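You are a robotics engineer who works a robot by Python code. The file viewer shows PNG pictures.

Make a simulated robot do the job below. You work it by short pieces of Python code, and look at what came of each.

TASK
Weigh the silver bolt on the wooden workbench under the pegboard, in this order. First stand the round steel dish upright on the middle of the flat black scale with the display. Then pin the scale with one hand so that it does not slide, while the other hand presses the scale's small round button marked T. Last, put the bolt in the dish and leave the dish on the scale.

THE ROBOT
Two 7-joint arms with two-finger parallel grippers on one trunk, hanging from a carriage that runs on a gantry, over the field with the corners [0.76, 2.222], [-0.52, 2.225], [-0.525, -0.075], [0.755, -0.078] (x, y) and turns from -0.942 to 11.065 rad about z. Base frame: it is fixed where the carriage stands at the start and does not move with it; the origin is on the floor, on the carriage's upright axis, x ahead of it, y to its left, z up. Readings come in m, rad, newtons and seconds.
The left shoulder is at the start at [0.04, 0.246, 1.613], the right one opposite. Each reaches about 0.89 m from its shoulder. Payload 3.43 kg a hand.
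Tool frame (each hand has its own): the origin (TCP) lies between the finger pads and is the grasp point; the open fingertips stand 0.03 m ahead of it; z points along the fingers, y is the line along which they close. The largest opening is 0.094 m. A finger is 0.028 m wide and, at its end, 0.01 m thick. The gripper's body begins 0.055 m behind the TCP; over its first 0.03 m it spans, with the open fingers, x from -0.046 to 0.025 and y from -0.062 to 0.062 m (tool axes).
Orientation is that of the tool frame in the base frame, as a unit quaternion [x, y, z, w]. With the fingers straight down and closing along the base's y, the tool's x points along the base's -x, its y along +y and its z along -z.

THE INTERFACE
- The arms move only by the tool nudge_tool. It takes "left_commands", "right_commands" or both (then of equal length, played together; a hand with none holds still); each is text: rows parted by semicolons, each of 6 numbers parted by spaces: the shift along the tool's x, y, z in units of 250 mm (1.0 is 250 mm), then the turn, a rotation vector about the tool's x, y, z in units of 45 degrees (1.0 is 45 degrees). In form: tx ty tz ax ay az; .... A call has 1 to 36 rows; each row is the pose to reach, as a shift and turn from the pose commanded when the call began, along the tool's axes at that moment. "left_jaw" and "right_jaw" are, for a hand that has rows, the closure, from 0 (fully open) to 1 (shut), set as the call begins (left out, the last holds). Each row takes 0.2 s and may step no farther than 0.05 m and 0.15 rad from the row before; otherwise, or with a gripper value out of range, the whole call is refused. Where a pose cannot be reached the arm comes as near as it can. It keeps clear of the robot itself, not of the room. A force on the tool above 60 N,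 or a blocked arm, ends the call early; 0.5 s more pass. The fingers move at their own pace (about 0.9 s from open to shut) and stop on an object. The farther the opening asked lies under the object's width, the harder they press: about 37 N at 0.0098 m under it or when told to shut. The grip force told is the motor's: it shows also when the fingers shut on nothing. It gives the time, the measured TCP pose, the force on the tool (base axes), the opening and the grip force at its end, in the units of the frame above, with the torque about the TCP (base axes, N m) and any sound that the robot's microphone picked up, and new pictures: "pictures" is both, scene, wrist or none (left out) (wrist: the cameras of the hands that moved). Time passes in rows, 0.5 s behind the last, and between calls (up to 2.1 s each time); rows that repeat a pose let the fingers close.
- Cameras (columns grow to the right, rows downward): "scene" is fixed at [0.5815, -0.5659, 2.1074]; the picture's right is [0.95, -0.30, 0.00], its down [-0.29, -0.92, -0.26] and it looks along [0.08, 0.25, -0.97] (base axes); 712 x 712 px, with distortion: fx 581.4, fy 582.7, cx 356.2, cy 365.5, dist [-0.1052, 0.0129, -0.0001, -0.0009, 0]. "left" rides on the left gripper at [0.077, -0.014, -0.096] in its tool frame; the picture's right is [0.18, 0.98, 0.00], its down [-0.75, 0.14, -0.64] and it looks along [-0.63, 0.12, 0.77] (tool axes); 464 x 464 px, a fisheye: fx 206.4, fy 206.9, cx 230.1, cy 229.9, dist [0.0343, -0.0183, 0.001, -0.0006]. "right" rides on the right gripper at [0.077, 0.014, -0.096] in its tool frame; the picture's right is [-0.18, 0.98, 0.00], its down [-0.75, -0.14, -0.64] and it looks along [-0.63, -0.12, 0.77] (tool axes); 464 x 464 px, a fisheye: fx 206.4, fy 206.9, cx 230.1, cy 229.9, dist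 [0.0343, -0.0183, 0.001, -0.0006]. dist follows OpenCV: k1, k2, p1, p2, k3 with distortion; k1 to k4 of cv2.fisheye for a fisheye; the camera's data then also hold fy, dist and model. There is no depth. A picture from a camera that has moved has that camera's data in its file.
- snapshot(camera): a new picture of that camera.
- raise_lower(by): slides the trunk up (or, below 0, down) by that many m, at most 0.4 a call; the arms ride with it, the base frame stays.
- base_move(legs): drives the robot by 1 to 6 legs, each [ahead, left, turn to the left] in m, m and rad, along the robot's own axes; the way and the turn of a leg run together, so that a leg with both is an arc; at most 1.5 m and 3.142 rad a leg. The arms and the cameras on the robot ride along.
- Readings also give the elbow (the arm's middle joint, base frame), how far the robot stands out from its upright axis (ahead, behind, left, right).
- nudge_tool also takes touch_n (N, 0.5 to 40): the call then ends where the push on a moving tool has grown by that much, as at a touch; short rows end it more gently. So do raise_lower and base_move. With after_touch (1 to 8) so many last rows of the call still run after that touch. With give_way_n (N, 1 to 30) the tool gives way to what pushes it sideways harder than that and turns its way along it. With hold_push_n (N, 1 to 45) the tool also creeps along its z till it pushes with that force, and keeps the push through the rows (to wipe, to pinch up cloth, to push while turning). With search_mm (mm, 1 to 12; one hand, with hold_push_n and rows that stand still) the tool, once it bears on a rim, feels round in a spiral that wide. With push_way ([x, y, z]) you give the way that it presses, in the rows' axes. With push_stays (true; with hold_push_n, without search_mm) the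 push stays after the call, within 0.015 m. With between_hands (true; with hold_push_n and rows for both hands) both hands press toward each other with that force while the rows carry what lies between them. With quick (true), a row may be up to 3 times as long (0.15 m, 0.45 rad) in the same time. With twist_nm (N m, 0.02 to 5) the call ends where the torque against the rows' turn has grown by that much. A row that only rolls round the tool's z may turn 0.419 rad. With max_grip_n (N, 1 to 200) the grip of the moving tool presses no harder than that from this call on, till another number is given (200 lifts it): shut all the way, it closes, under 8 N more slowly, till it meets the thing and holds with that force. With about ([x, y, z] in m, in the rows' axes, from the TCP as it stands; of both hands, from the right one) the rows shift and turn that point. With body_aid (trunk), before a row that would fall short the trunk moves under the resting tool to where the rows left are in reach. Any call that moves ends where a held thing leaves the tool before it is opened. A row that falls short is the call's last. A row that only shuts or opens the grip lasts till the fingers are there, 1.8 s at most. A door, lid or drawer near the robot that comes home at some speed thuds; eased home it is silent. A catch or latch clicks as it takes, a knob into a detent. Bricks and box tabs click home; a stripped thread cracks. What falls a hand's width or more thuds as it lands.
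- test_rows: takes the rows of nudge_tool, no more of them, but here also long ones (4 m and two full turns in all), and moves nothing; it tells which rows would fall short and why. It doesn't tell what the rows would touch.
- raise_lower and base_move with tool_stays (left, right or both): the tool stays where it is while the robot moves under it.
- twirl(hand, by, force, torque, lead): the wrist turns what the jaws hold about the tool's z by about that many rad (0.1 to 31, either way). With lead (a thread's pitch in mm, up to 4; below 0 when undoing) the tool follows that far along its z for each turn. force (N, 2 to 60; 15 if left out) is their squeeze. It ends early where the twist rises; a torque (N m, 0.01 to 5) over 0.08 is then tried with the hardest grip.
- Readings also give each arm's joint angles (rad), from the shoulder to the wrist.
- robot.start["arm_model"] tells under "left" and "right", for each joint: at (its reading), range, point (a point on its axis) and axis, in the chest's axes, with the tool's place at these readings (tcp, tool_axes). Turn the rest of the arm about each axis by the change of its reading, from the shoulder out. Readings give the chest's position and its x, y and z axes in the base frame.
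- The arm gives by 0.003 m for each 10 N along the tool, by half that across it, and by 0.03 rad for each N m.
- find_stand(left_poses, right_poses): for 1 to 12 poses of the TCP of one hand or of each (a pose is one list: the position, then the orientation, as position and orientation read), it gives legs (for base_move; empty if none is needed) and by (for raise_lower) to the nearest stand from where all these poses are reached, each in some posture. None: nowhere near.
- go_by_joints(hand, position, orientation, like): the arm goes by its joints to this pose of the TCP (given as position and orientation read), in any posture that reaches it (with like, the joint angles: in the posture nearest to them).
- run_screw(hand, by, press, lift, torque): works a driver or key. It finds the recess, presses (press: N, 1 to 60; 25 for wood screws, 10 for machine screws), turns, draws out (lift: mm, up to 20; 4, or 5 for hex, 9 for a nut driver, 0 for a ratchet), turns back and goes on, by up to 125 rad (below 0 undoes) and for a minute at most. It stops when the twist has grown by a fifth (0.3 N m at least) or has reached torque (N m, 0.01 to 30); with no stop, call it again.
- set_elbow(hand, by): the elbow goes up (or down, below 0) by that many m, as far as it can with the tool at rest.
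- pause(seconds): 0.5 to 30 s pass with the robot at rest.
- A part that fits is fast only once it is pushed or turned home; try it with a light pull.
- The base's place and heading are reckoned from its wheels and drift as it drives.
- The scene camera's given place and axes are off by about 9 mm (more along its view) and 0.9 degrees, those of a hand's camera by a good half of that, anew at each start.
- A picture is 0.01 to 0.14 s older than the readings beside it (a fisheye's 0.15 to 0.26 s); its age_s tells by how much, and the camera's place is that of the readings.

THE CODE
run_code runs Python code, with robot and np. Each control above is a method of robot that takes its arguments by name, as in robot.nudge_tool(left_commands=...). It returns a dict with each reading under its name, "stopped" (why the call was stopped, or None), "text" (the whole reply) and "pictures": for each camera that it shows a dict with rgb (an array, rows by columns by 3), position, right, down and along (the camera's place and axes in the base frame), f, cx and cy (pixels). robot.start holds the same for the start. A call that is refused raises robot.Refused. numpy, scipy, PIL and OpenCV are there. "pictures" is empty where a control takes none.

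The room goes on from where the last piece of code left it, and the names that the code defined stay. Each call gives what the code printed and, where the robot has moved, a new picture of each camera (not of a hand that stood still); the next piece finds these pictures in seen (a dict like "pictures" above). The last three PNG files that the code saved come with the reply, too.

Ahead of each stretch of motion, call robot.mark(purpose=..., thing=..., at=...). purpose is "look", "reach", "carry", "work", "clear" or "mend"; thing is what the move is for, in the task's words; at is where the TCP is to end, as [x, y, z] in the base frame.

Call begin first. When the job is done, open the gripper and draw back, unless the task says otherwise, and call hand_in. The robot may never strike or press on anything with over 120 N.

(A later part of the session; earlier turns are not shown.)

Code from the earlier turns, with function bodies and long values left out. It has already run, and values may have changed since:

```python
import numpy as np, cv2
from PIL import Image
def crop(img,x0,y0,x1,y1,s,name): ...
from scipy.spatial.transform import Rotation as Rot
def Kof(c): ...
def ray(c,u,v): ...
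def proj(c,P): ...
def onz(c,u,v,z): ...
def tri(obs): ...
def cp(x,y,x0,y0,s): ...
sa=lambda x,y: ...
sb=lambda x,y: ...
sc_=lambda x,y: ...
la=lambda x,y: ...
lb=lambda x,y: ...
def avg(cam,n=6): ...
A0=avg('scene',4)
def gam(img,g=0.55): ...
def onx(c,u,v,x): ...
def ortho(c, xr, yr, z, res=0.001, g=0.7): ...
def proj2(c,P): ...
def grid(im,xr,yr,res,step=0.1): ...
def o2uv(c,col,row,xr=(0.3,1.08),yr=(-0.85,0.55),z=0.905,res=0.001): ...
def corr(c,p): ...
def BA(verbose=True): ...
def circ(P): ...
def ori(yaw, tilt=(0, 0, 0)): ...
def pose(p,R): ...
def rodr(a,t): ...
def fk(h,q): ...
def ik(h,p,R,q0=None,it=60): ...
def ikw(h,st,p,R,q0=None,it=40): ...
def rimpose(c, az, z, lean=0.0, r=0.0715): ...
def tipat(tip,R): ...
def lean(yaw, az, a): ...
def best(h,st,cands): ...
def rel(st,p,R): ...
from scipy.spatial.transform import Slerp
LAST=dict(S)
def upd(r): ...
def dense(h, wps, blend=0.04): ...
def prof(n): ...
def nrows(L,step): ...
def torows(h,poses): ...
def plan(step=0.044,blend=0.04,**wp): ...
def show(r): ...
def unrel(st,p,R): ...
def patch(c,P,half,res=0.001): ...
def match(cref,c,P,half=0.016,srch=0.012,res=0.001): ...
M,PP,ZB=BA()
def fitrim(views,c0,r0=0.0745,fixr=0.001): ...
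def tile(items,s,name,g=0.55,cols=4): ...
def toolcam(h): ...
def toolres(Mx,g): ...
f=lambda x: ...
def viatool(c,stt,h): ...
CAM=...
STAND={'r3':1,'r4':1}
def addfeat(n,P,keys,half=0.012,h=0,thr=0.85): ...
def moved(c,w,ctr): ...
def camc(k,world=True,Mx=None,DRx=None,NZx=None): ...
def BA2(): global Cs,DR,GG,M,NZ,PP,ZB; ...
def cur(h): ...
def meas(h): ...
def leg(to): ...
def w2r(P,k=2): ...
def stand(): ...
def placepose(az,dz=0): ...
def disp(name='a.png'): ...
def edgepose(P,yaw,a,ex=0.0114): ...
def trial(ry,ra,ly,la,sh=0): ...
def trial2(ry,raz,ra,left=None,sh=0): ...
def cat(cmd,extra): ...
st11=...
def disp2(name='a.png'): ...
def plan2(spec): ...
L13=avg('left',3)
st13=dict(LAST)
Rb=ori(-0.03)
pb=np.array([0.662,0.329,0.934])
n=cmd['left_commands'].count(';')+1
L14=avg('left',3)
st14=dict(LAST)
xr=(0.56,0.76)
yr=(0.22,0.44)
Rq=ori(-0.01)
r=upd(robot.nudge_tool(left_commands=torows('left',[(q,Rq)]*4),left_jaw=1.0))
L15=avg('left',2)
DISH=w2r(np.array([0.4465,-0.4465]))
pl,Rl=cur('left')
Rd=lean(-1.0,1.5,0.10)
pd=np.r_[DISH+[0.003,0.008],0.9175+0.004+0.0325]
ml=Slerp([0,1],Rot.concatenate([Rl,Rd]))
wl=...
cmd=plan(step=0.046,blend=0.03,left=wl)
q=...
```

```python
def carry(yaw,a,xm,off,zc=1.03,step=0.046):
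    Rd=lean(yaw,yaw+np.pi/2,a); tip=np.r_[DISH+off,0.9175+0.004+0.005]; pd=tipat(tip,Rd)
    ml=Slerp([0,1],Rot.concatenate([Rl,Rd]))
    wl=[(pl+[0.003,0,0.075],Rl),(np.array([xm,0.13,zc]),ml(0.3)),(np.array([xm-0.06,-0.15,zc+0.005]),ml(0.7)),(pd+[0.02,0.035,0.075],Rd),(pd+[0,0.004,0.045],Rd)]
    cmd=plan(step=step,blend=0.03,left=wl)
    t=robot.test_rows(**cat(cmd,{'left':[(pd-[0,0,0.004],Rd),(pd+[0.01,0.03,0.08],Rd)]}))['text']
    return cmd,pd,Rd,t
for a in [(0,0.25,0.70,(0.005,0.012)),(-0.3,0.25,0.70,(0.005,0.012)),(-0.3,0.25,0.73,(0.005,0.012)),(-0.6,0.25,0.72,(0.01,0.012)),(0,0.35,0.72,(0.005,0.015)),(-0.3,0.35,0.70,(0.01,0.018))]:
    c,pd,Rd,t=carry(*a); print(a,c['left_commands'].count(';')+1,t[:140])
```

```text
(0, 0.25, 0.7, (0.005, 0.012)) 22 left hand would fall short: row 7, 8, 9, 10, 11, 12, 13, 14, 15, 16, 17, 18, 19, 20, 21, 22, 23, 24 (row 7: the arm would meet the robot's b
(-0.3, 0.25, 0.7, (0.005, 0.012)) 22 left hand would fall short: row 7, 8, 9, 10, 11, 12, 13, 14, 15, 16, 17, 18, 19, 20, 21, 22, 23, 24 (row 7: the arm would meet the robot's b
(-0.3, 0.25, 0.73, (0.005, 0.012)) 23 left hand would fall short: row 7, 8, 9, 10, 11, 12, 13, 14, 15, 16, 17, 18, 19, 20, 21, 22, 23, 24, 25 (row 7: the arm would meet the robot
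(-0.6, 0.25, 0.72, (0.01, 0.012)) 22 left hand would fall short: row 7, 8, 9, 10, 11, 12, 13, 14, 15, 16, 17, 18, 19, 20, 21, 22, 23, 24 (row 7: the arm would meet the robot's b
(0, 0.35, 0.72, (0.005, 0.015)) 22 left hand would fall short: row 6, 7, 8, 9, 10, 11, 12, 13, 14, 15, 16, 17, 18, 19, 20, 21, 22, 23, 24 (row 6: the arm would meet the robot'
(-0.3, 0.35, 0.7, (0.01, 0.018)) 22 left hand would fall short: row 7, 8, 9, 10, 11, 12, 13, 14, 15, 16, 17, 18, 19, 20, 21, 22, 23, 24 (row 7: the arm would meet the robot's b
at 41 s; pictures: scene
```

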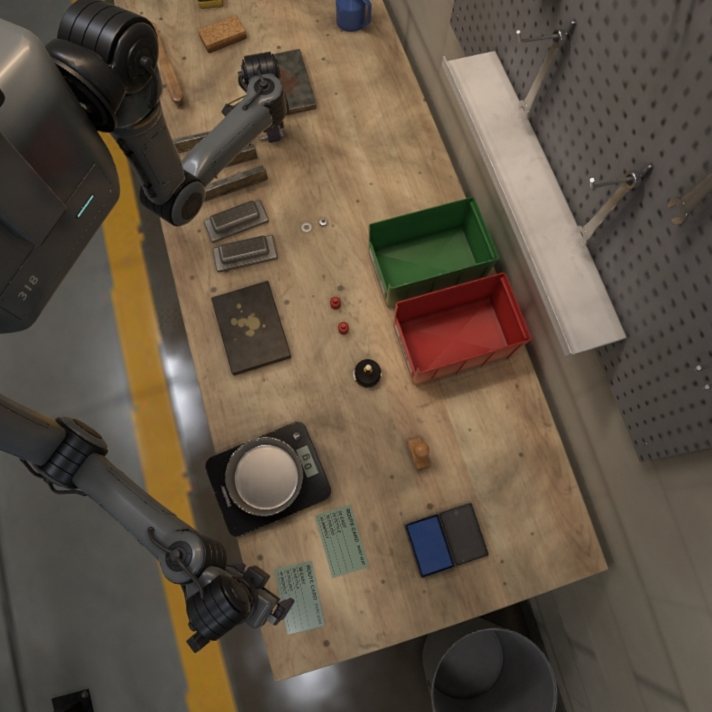

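```python
def carry2(yaw,a,az,w1,w2,off=(0.008,0.015),step=0.046):
    Rd=lean(yaw,az,a); tip=np.r_[DISH+off,0.9175+0.004+0.005]; pd=tipat(tip,Rd)
    wl=[(pl+[0.003,0,0.07],Rl),w1,w2,(pd+[0.025,0.04,0.075],Rd),(pd+[0,0.004,0.045],Rd)]
    cmd=plan(step=step,blend=0.03,left=wl)
    t=robot.test_rows(**cat(cmd,{'left':[(pd-[0,0,0.004],Rd),(pd+[0.02,0.04,0.08],Rd)]}))['text']
    return cmd,pd,Rd,t
W1={'rev':(np.array([0.68,0.03,1.03]),lean(-0.66,1.6,0.09)),'in':(np.array([0.62,0.08,1.01]),lean(-0.6,3.1,0.1)),'leanin':(np.array([0.69,0.08,1.02]),lean(-0.5,3.1,0.25)),'leanr':(np.array([0.67,0.08,1.02]),lean(-0.6,-1.6,0.15))}
W2=(np.array([0.60,-0.22,1.03]),lean(-1.0,1.6,0.2))
for k,w1 in W1.items():
    for e in ((-1.2,0.25,1.5),(-0.6,0.3,1.2)):
        c,pd,Rd,t=carry2(*e,w1,W2); print(k,e,c['left_commands'].count(';')+1,t[26:210])
```

```text
rev (-1.2, 0.25, 1.5) 22 : row 21 (row 21: the arm would meet the robot's body; short by 0.016 m and 0.0 rad; another posture of the arm reaches the last pose; with body_aid the robot looks for a place from wh
rev (-0.6, 0.3, 1.2) 22 : row 20, 21, 22, 23, 24 (row 20: the arm would meet the robot's body; short by 0.037 m and 0.052 rad; another posture of the arm reaches the last pose; with body_aid the robot looks f
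in (-1.2, 0.25, 1.5) 22 : row 20 (row 20: the arm would meet the robot's body; short by 0.008 m and 0.0 rad; another posture of the arm reaches the last pose; with body_aid the robot looks for a place from wh
in (-0.6, 0.3, 1.2) 22 : row 19, 20, 21, 22, 23, 24 (row 19: the arm would meet the robot's body; short by 0.004 m and 0.017 rad; another posture of the arm reaches the last pose; with body_aid the robot loo
leanin (-1.2, 0.25, 1.5) 22 : row 20 (row 20: the arm would meet the robot's body; short by 0.011 m and 0.0 rad; another posture of the arm reaches the last pose; with body_aid the robot looks for a place from wh
leanin (-0.6, 0.3, 1.2) 22 : row 19, 20, 21, 22, 23, 24 (row 19: the arm would meet the robot's body; short by 0.005 m and 0.017 rad; another posture of the arm reaches the last pose; with body_aid the robot loo
leanr (-1.2, 0.25, 1.5) 22 
leanr (-0.6, 0.3, 1.2) 22 : row 20, 21, 22, 23, 24 (row 20: the arm would meet the robot's body; short by 0.03 m and 0.052 rad; another posture of the arm reaches the last pose; with body_aid the robot looks fo
at 41 s; pictures: scene
```

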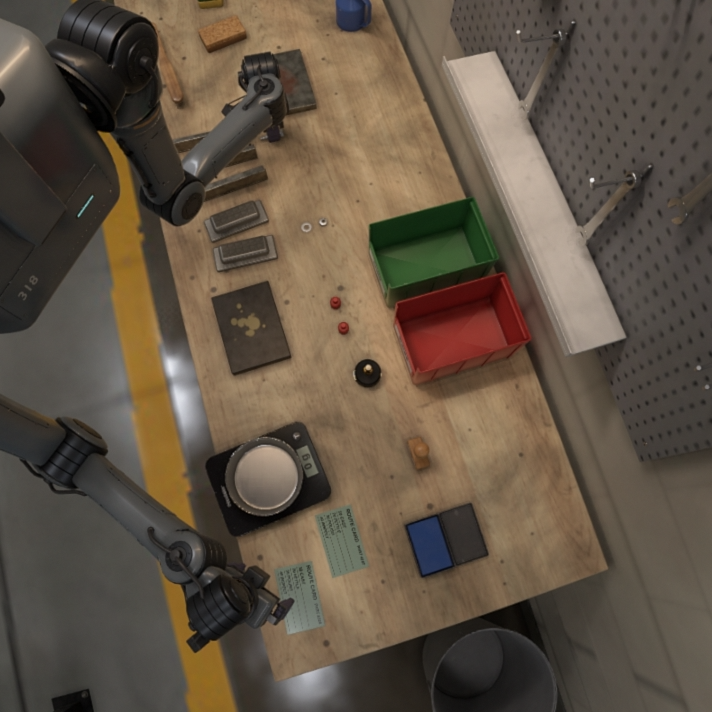

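```python
for y1,y2,e,off in [(-0.6,-1.2,(-1.5,0.12,1.2),(0.012,0.015)),(-0.7,-1.3,(-1.7,0.12,1.5),(0.012,0.015)),(-0.7,-1.4,(-2.0,0.15,2.0),(0.012,0.015)),(-0.8,-1.6,(-2.3,0.2,2.2),(0.012,0.015)),
                (-0.6,-1.1,(-1.3,0.15,0.6),(0.012,0.015)),(-0.6,-1.1,(-1.2,0.25,0.6),(0.012,0.015)),(-0.6,-1.2,(-1.4,0.2,0.6),(0.012,0.015)),(-0.6,-1.2,(-1.5,0.15,0.6),(0.015,0.02))]:
    w1=(np.array([0.67,0.08,1.02]),lean(y1,-1.6,0.1)); w2=(np.array([0.60,-0.22,1.03]),lean(y2,1.2,0.08))
    c,pd,Rd,t=carry2(*e,w1,w2,off); t2=carry2(*e,w1,w2,(off[0]-0.012,off[1]-0.008))[3]
    print(e,c['left_commands'].count(';')+1,'tilt of bolt',round(Rd.as_matrix()[2,0],2),t[:70],'|',t2[:70])
```

```text
(-1.5, 0.12, 1.2) 22 tilt of bolt -0.11 left hand would fall short: row 10, 11, 12, 13, 14, 15, 16, 17, 18, 19 | left hand would fall short: row 9, 10, 11, 12, 13, 14, 15, 16, 17, 18,
(-1.7, 0.12, 1.5) 22 tilt of bolt -0.12 left hand would fall short: row 11, 12, 13, 14, 15, 16, 17, 18, 19, 20 | left hand would fall short: row 11, 12, 13, 14, 15, 16, 17, 18, 19, 20
(-2.0, 0.15, 2.0) 22 tilt of bolt -0.1 left hand would fall short: row 11, 12, 13, 14, 15, 16, 17, 18, 19, 20 | left hand would fall short: row 11, 12, 13, 14, 15, 16, 17, 18, 19, 20
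(-2.3, 0.2, 2.2) 23 tilt of bolt -0.04 every row is in reach | left hand would fall short: row 23 (row 23: the arm would meet the rob
(-1.3, 0.15, 0.6) 22 tilt of bolt -0.05 left hand would fall short: row 9, 11, 12, 13, 14, 15, 16, 17, 18, 19, | left hand would fall short: row 9, 10, 11, 12, 13, 14, 15, 16, 17, 18,
(-1.2, 0.25, 0.6) 22 tilt of bolt -0.06 left hand would fall short: row 9, 11, 12, 13, 14, 15, 16, 17, 18, 19, | left hand would fall short: row 9, 10, 11, 12, 13, 14, 15, 16, 17, 18,
(-1.4, 0.2, 0.6) 22 tilt of bolt -0.08 left hand would fall short: row 10, 11, 12, 13, 14, 15, 16, 17, 18, 19 | left hand would fall short: row 10, 11, 12, 13, 14, 15, 16, 17, 18, 19
(-1.5, 0.15, 0.6) 22 tilt of bolt -0.08 left hand would fall short: row 10, 11, 12, 13, 14, 15, 16, 17, 18, 19 | left hand would fall short: row 10, 11, 12, 13, 14, 15, 16, 17, 18, 19
at 41 s; pictures: scene
```

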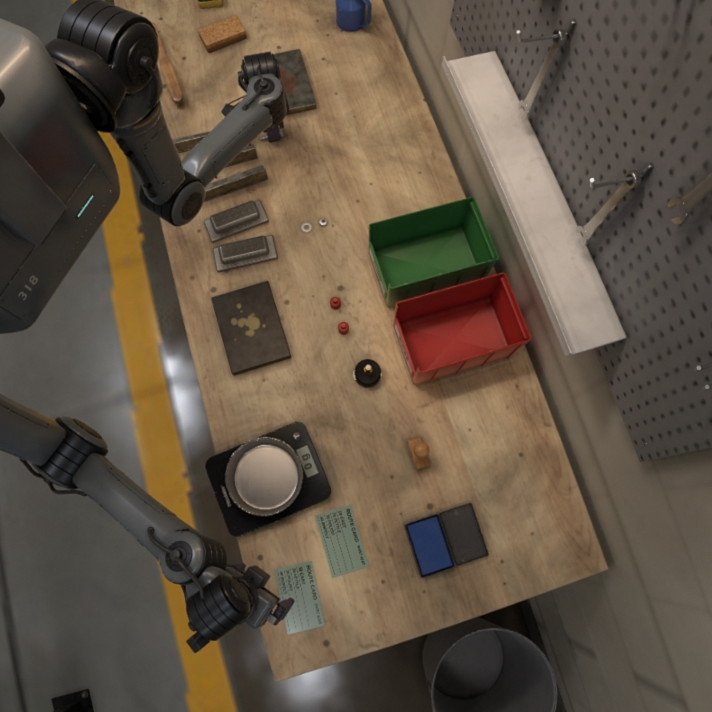

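```python
rng=np.random.default_rng(0)
V={'A':((0.67,0.08,1.02),lean(-0.8,-1.6,0.1),(0.60,-0.22,1.03),lean(-1.6,1.2,0.08),(-2.3,0.27,2.1)),
   'B':((0.67,0.08,1.015),lean(-0.9,3.1,0.15),(0.60,-0.22,1.025),lean(-1.7,2.0,0.2),(-2.3,0.27,2.1)),
   'C':((0.67,0.08,1.015),lean(-0.9,-2.2,0.15),(0.60,-0.22,1.025),lean(-1.7,2.0,0.15),(-2.3,0.3,2.1))}
for k,(a,Ra,b,Rb_,e) in V.items():
    out=[]
    for i in range(4):
        d=rng.normal(0,0.006,(2,3))*(i>0); off=np.array([0.012,0.016])-(0.008 if i==3 else 0)
        c,pd,Rd,t=carry2(*e,(np.array(a)+d[0],Ra),(np.array(b)+d[1],Rb_),off); out.append('ok' if 'every' in t else t[27:60])
    print(k,c['left_commands'].count(';')+1,round(Rd.as_matrix()[2,0],2),out)
```

```text
A 23 -0.08 ['ok', 'ok', 'ok', 'ok']
B 23 -0.08 ['ok', ' row 24 (row 24: the arm would me', 'ok', ' row 24 (row 24: the arm would me']
C 23 -0.09 ['ok', 'ok', 'ok', 'ok']
at 41 s; pictures: scene
```

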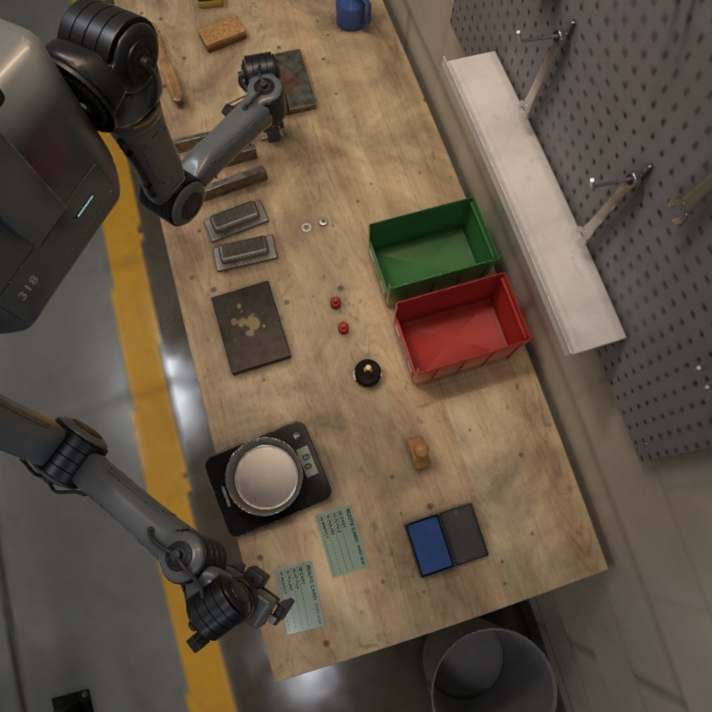

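```python
a,Ra,b,Rb_,e=V['A']
c,pd,Rd,t=carry2(*e,(np.array(a),Ra),(np.array(b),Rb_),(0.006,0.012)); print(t,pd)
if 'every row' in t:
    robot.mark(purpose="carry",thing="silver bolt",at=[float(x) for x in pd])
    r=upd(robot.nudge_tool(**c)); show(r)
    L16=avg('left',2); crop(gam(L16['rgb'],0.7),80,50,400,300,3,'c.png'); disp()
```

```text
every row is in reach [ 0.446  -0.4278  0.9554]
stopped: None
t: 46.0
left_position: [0.4501, -0.4234, 1.0016]
left_orientation: [0.903, 0.407, 0.014, 0.135]
left_contact_force: [-0.4, 0.1, -0.8]
left_torque: [0.02, 0.01, 0.03]
left_width: 0.0083
left_grasp_force: 37.0
left_joint angles: [0.271, -0.082, -0.976, 1.461, 0.03, -1.475, -0.564]
left_elbow: [0.4863, -0.0229, 1.1786]
right_position: [0.3992, -0.6403, 1.0689]
right_orientation: [-0.345, 0.936, -0.043, 0.059]
right_contact_force: [-0.4, 0.2, -0.9]
right_torque: [-0.03, -0.01, 0.0]
right_width: 0.0938
right_grasp_force: 0.1
right_joint angles: [0.241, 0.014, 0.117, 1.653, 0.344, -1.785, -1.934]
right_elbow: [0.1752, -0.3446, 1.1739]
left joints allow a turn about the tool's z of: [4.887, -0.873]
trunk travel left (down, up): [-0.649, 0.132]
robot x, y, heading: [0.2464, -0.0595, -0.777]
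stands out: [0.58, 0.094, 0.311, 0.42]
chest position: [0.2466, -0.0559, 1.4959]
chest axes: [[0.7116, -0.7026, 0.0], [0.7026, 0.7116, -0.0002], [0.0001, 0.0001, 1.0]]
at 46 s; pictures: scene, left, c.png, a.png
```

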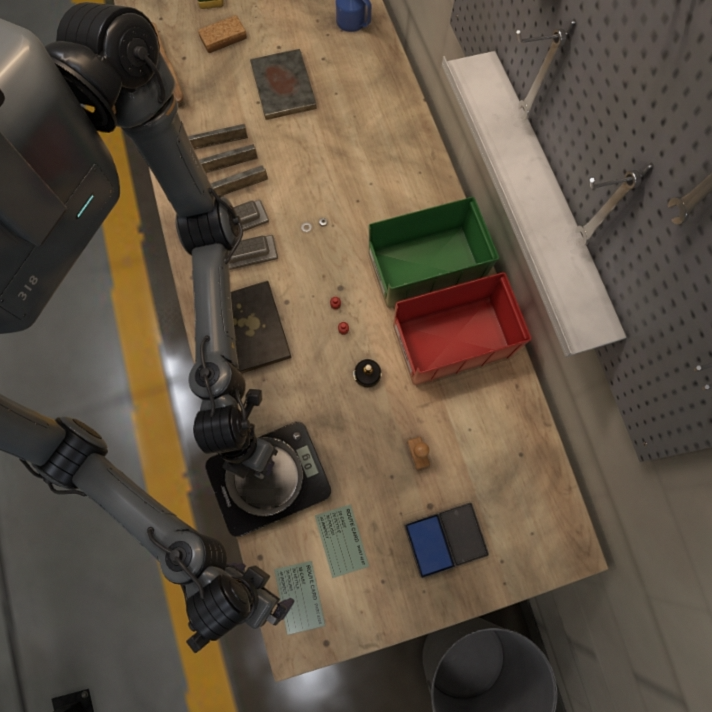

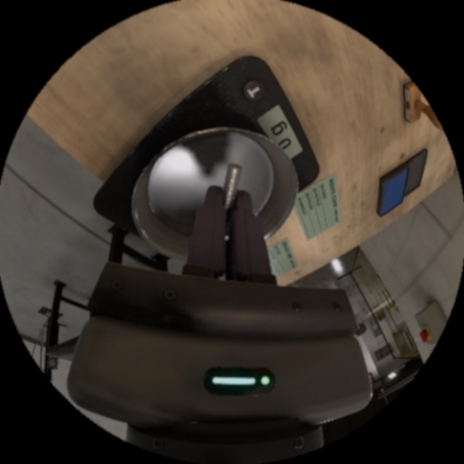

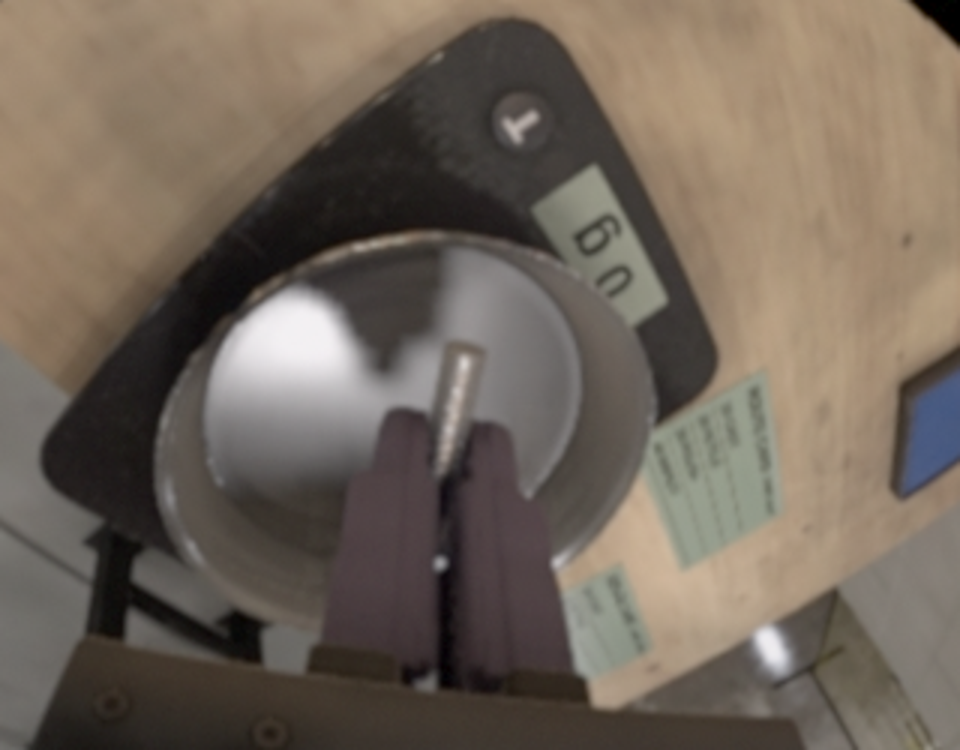

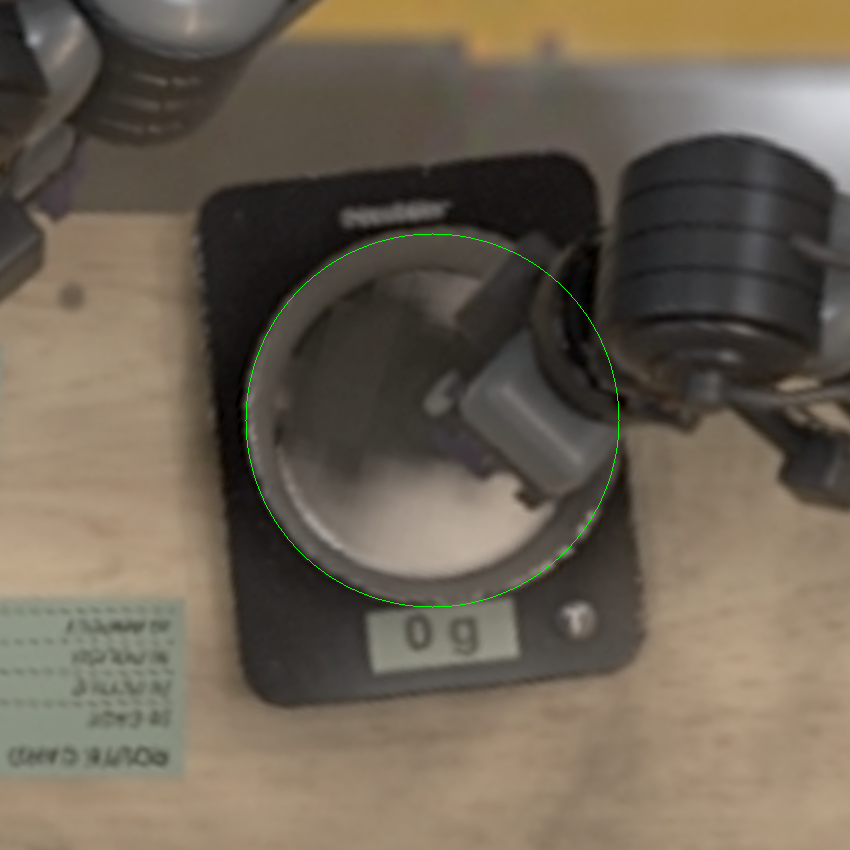

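```python
p,Rr=cur('left')
dz=list(np.r_[np.arange(1,9)*-0.005,-0.043,-0.046,-0.049,-0.052,-0.055])
rows=[(p+[-0.003*min(1,-d/0.03),-0.003*min(1,-d/0.03),d],Rr) for d in dz]
t=robot.test_rows(left_commands=torows('left',rows))['text']; print(t)
if 'every row' in t:
    robot.mark(purpose="carry",thing="silver bolt",at=[float(x) for x in pd])
    r=upd(robot.nudge_tool(left_commands=torows('left',rows),touch_n=2.5)); print(r['stopped'],r['t'],r['left_position'],r['left_contact_force'],r['left_width'])
    L17=avg('left',2); crop(gam(L17['rgb'],0.7),80,50,400,300,3,'c.png'); disp2()
```

```text
every row is in reach
stopped in row 9 (left hand): the force on the tool changed by as much as was asked; the commanded pose now lies on the row's line, as far along as the tool got 48.3 [0.4468, -0.4264, 0.966] [0.1, -0.3, 0.4] 0.0083
at 48 s; pictures: scene, left, c.png, a.png
```

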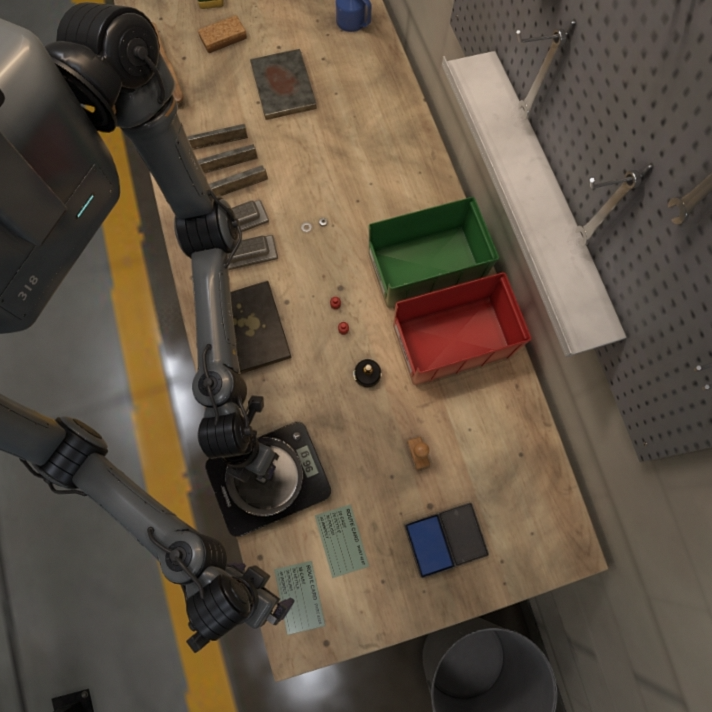

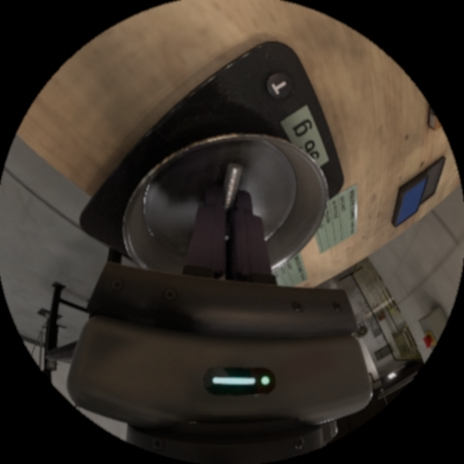

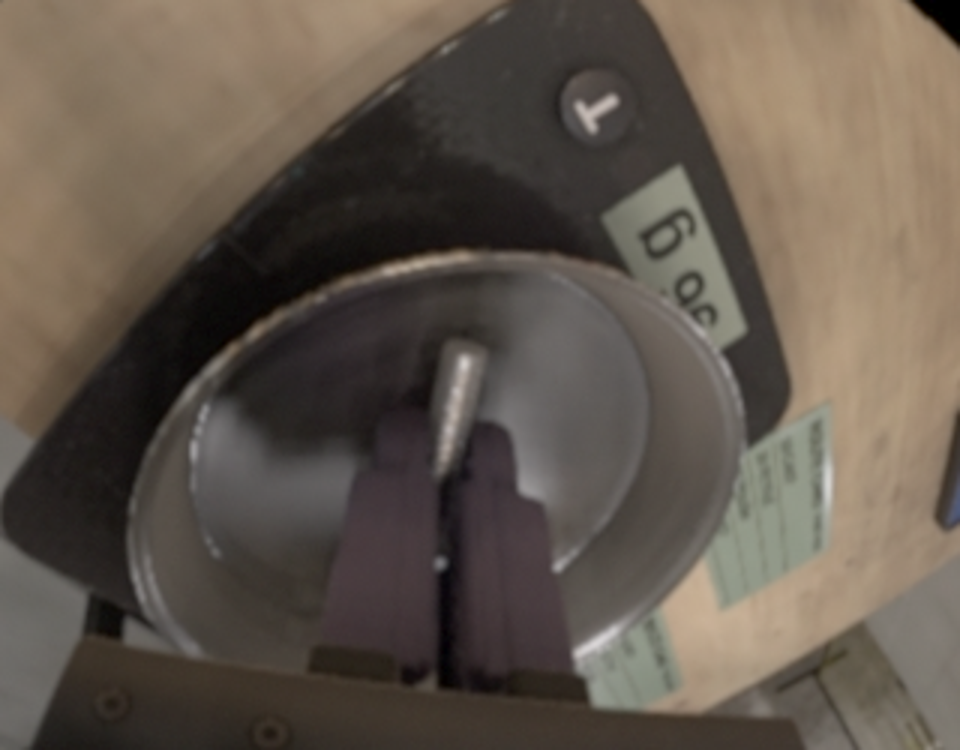

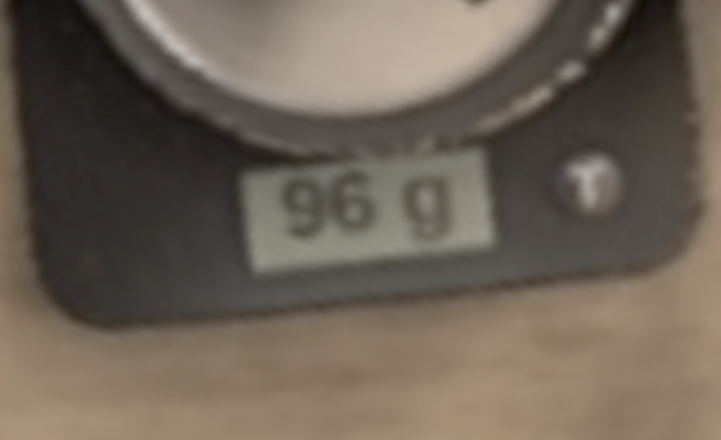

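```python
p,Rr=cur('left')
rows=[(p+[0,0,0.0005],Rr),(p+[0,0,0.001],Rr),(p+[0,0,0.002],Rr),(p+[0,0,0.003],Rr)]+[(p+[0,0.1*d,d],Rr) for d in (0.012,0.03,0.048,0.06)]
t=robot.test_rows(left_commands=torows('left',rows))['text']; print(t)
if 'every row' in t:
    robot.mark(purpose="clear",thing="silver bolt",at=[float(x) for x in rows[-1][0]])
    r=upd(robot.nudge_tool(left_commands=torows('left',rows),left_jaw=0.72)); print(r['stopped'],r['t'],r['left_position'],r['left_contact_force'],r['left_width'],r['text'].splitlines()[-1])
    L18=avg('left',2); crop(gam(L18['rgb'],0.7),80,50,400,300,3,'c.png'); disp()
pl,Rl=cur('left')
cmd=plan(step=0.042,left=[(np.array([0.57,-0.25,1.08]),lean(-1.9,2.1,0.27))]); print(robot.test_rows(**cmd)['text'])
```

```text
every row is in reach
None 50.8 [0.4476, -0.4205, 1.0256] [0.3, -0.4, -0.1] 0.0264 chest axes: [[0.7116, -0.7026, -0.0001], [0.7026, 0.7116, 0.0], [0.0, -0.0001, 1.0]]
every row is in reach
at 51 s; pictures: scene, left, c.png, a.png
```

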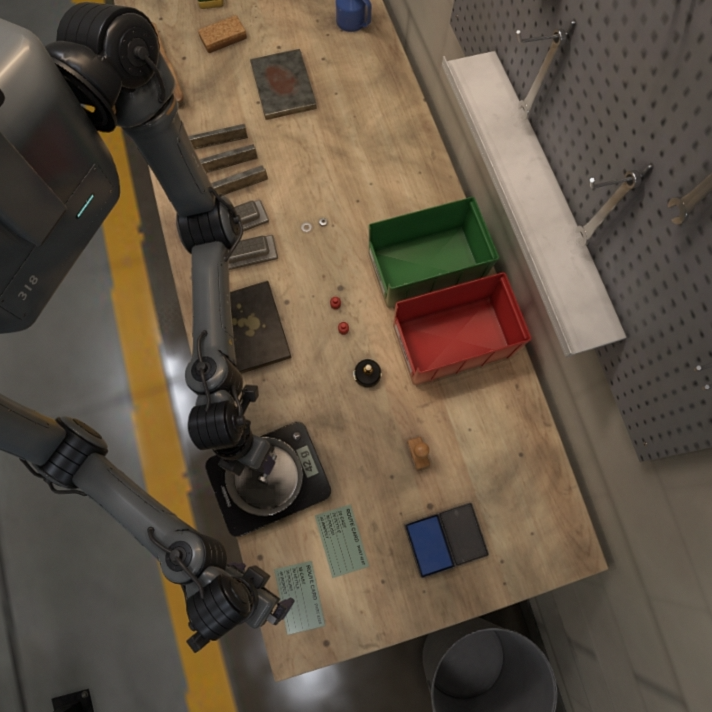

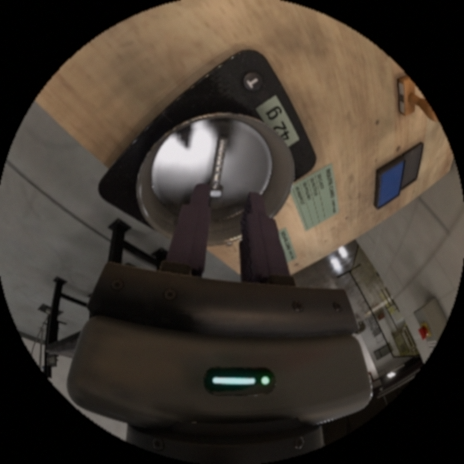

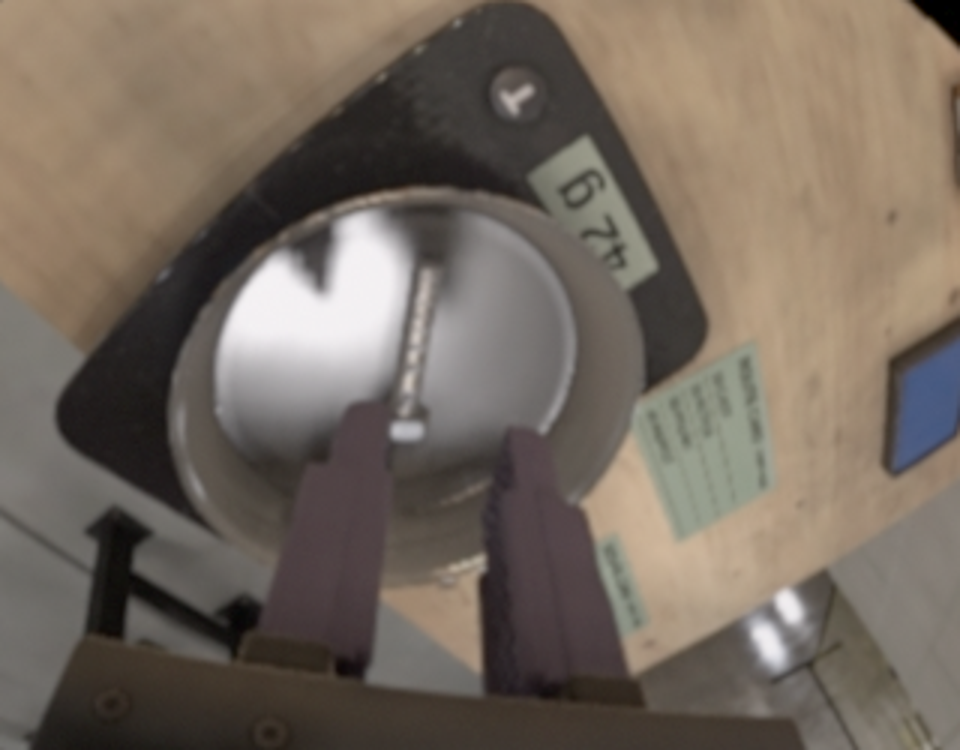

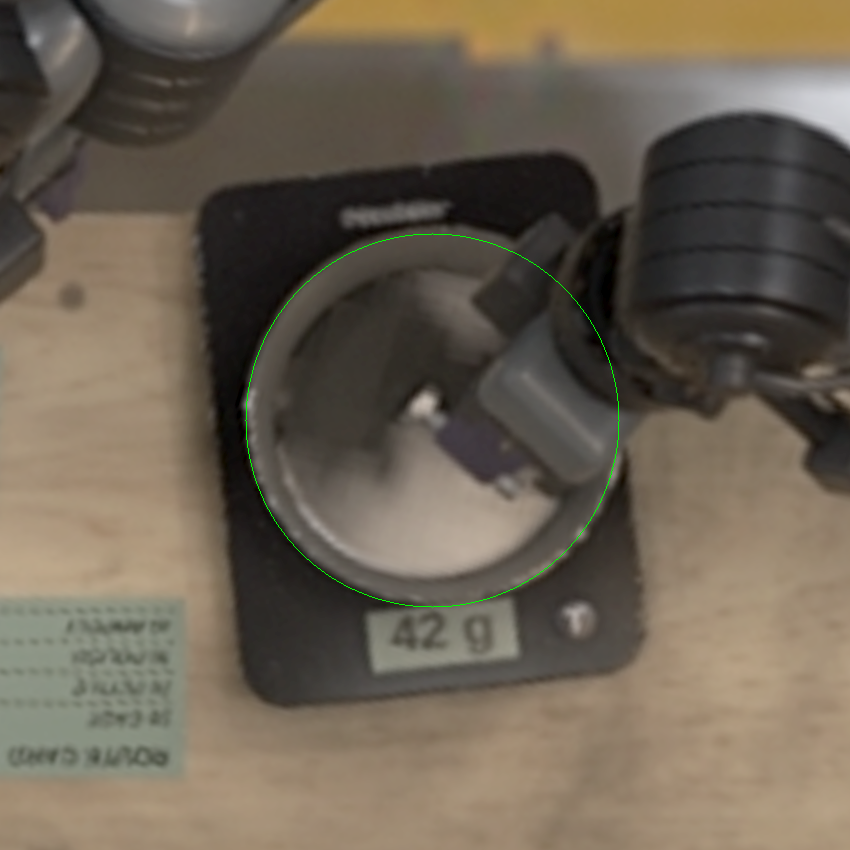

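```python
robot.mark(purpose="clear",thing="silver bolt",at=[0.57,-0.25,1.08])
r=upd(robot.nudge_tool(**cmd,left_jaw=0.0)); print(r['stopped'],r['t'],r['left_position'],r['left_width'],r['right_position'],r['right_width'])
disp(); SE=avg('scene',3)
xr=(0.3,1.08);yr=(-0.85,0.55)
Image.fromarray(np.vstack([ortho(corr(c,M['s']),xr,yr,ZB,0.0013) for c in (A0,SE)])).save('b.png')
```

```text
None 52.9 [0.5696, -0.248, 1.08] 0.0937 [0.3996, -0.6401, 1.0688] 0.0938
at 53 s; pictures: scene, left, a.png, b.png
```

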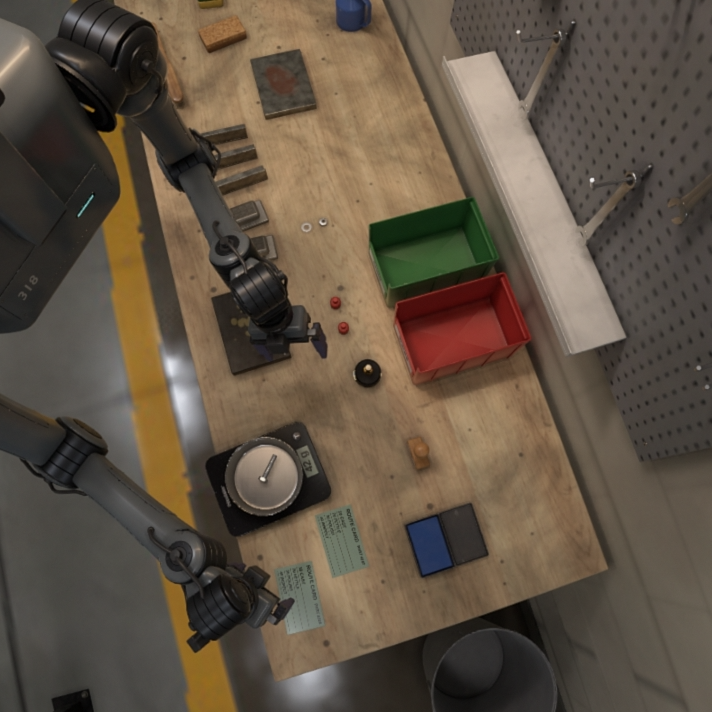

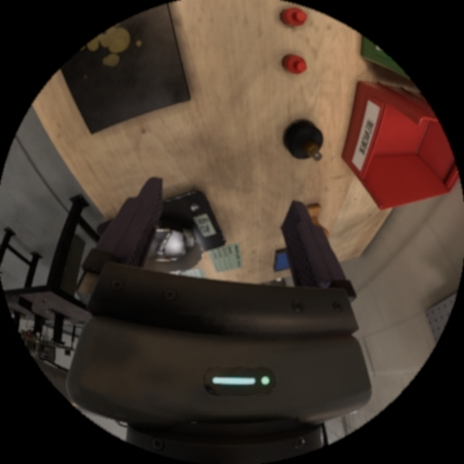

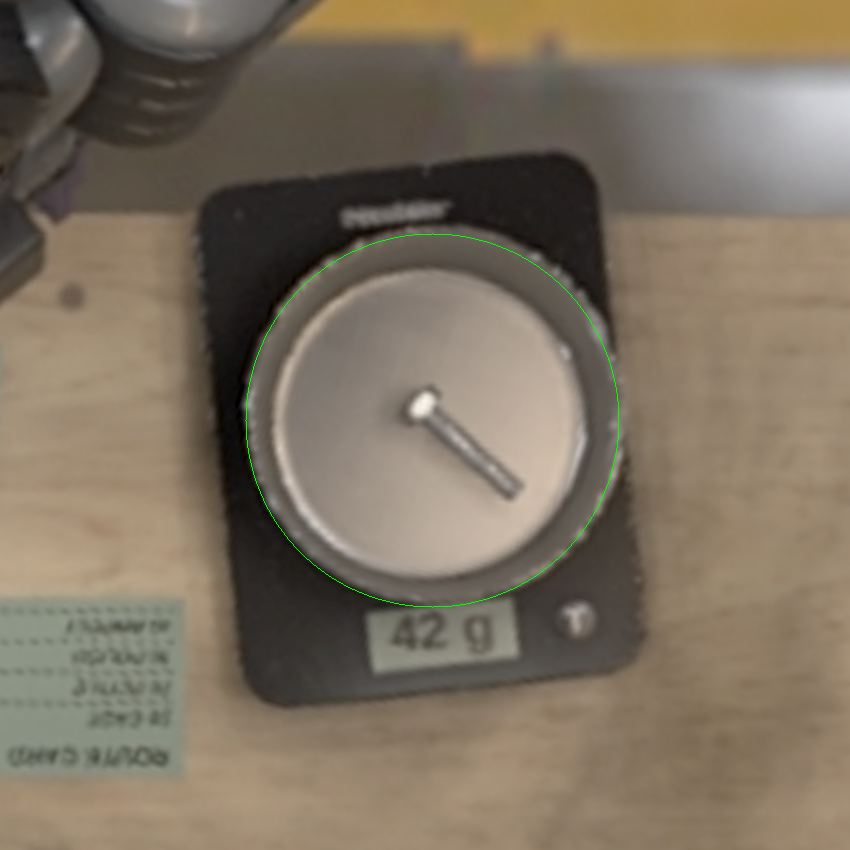

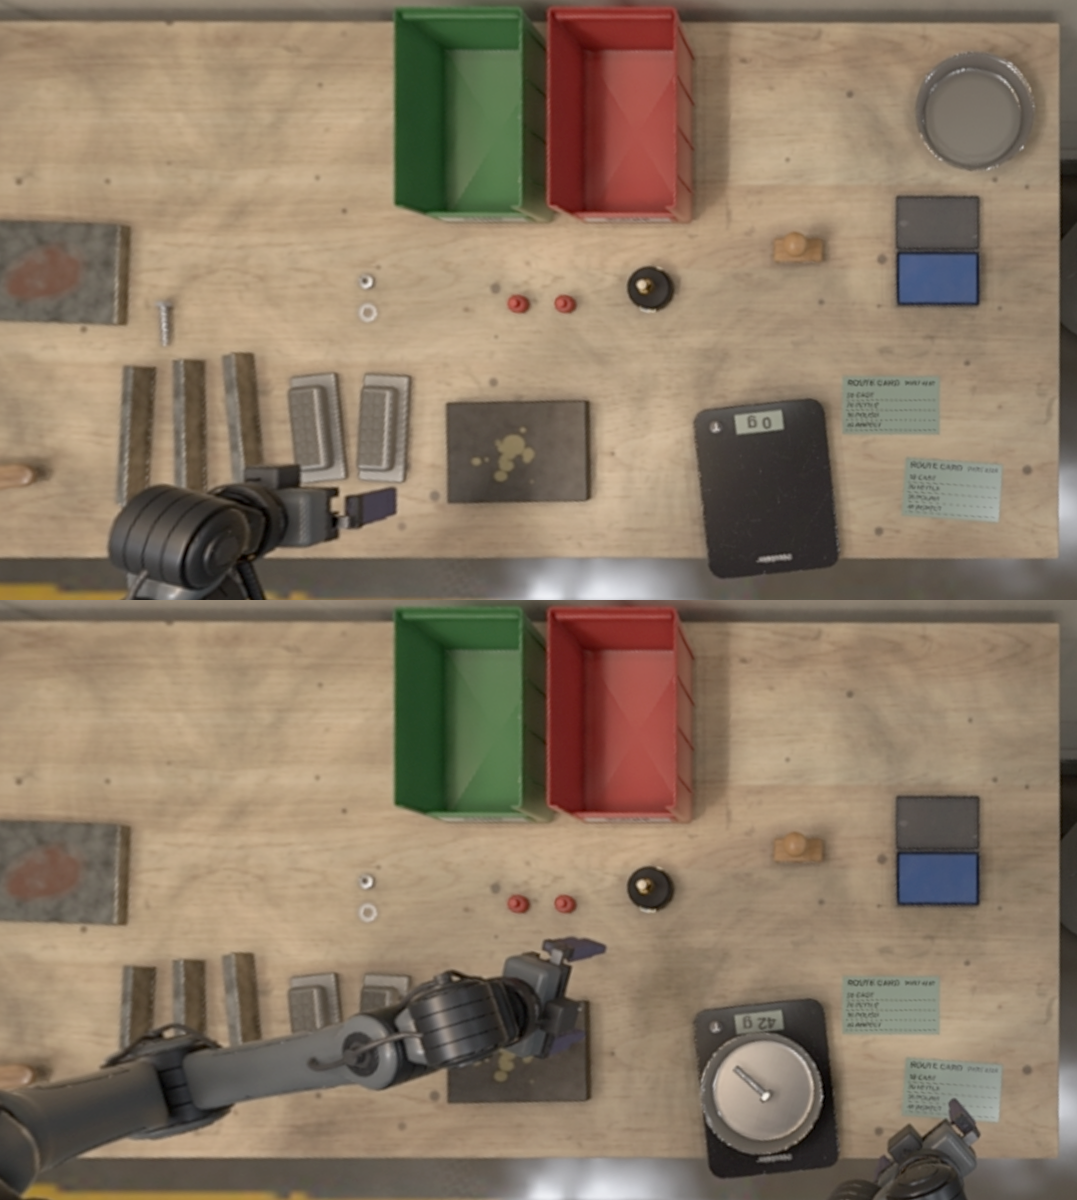

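Request:
hand_in()

```text
Handed in.
```

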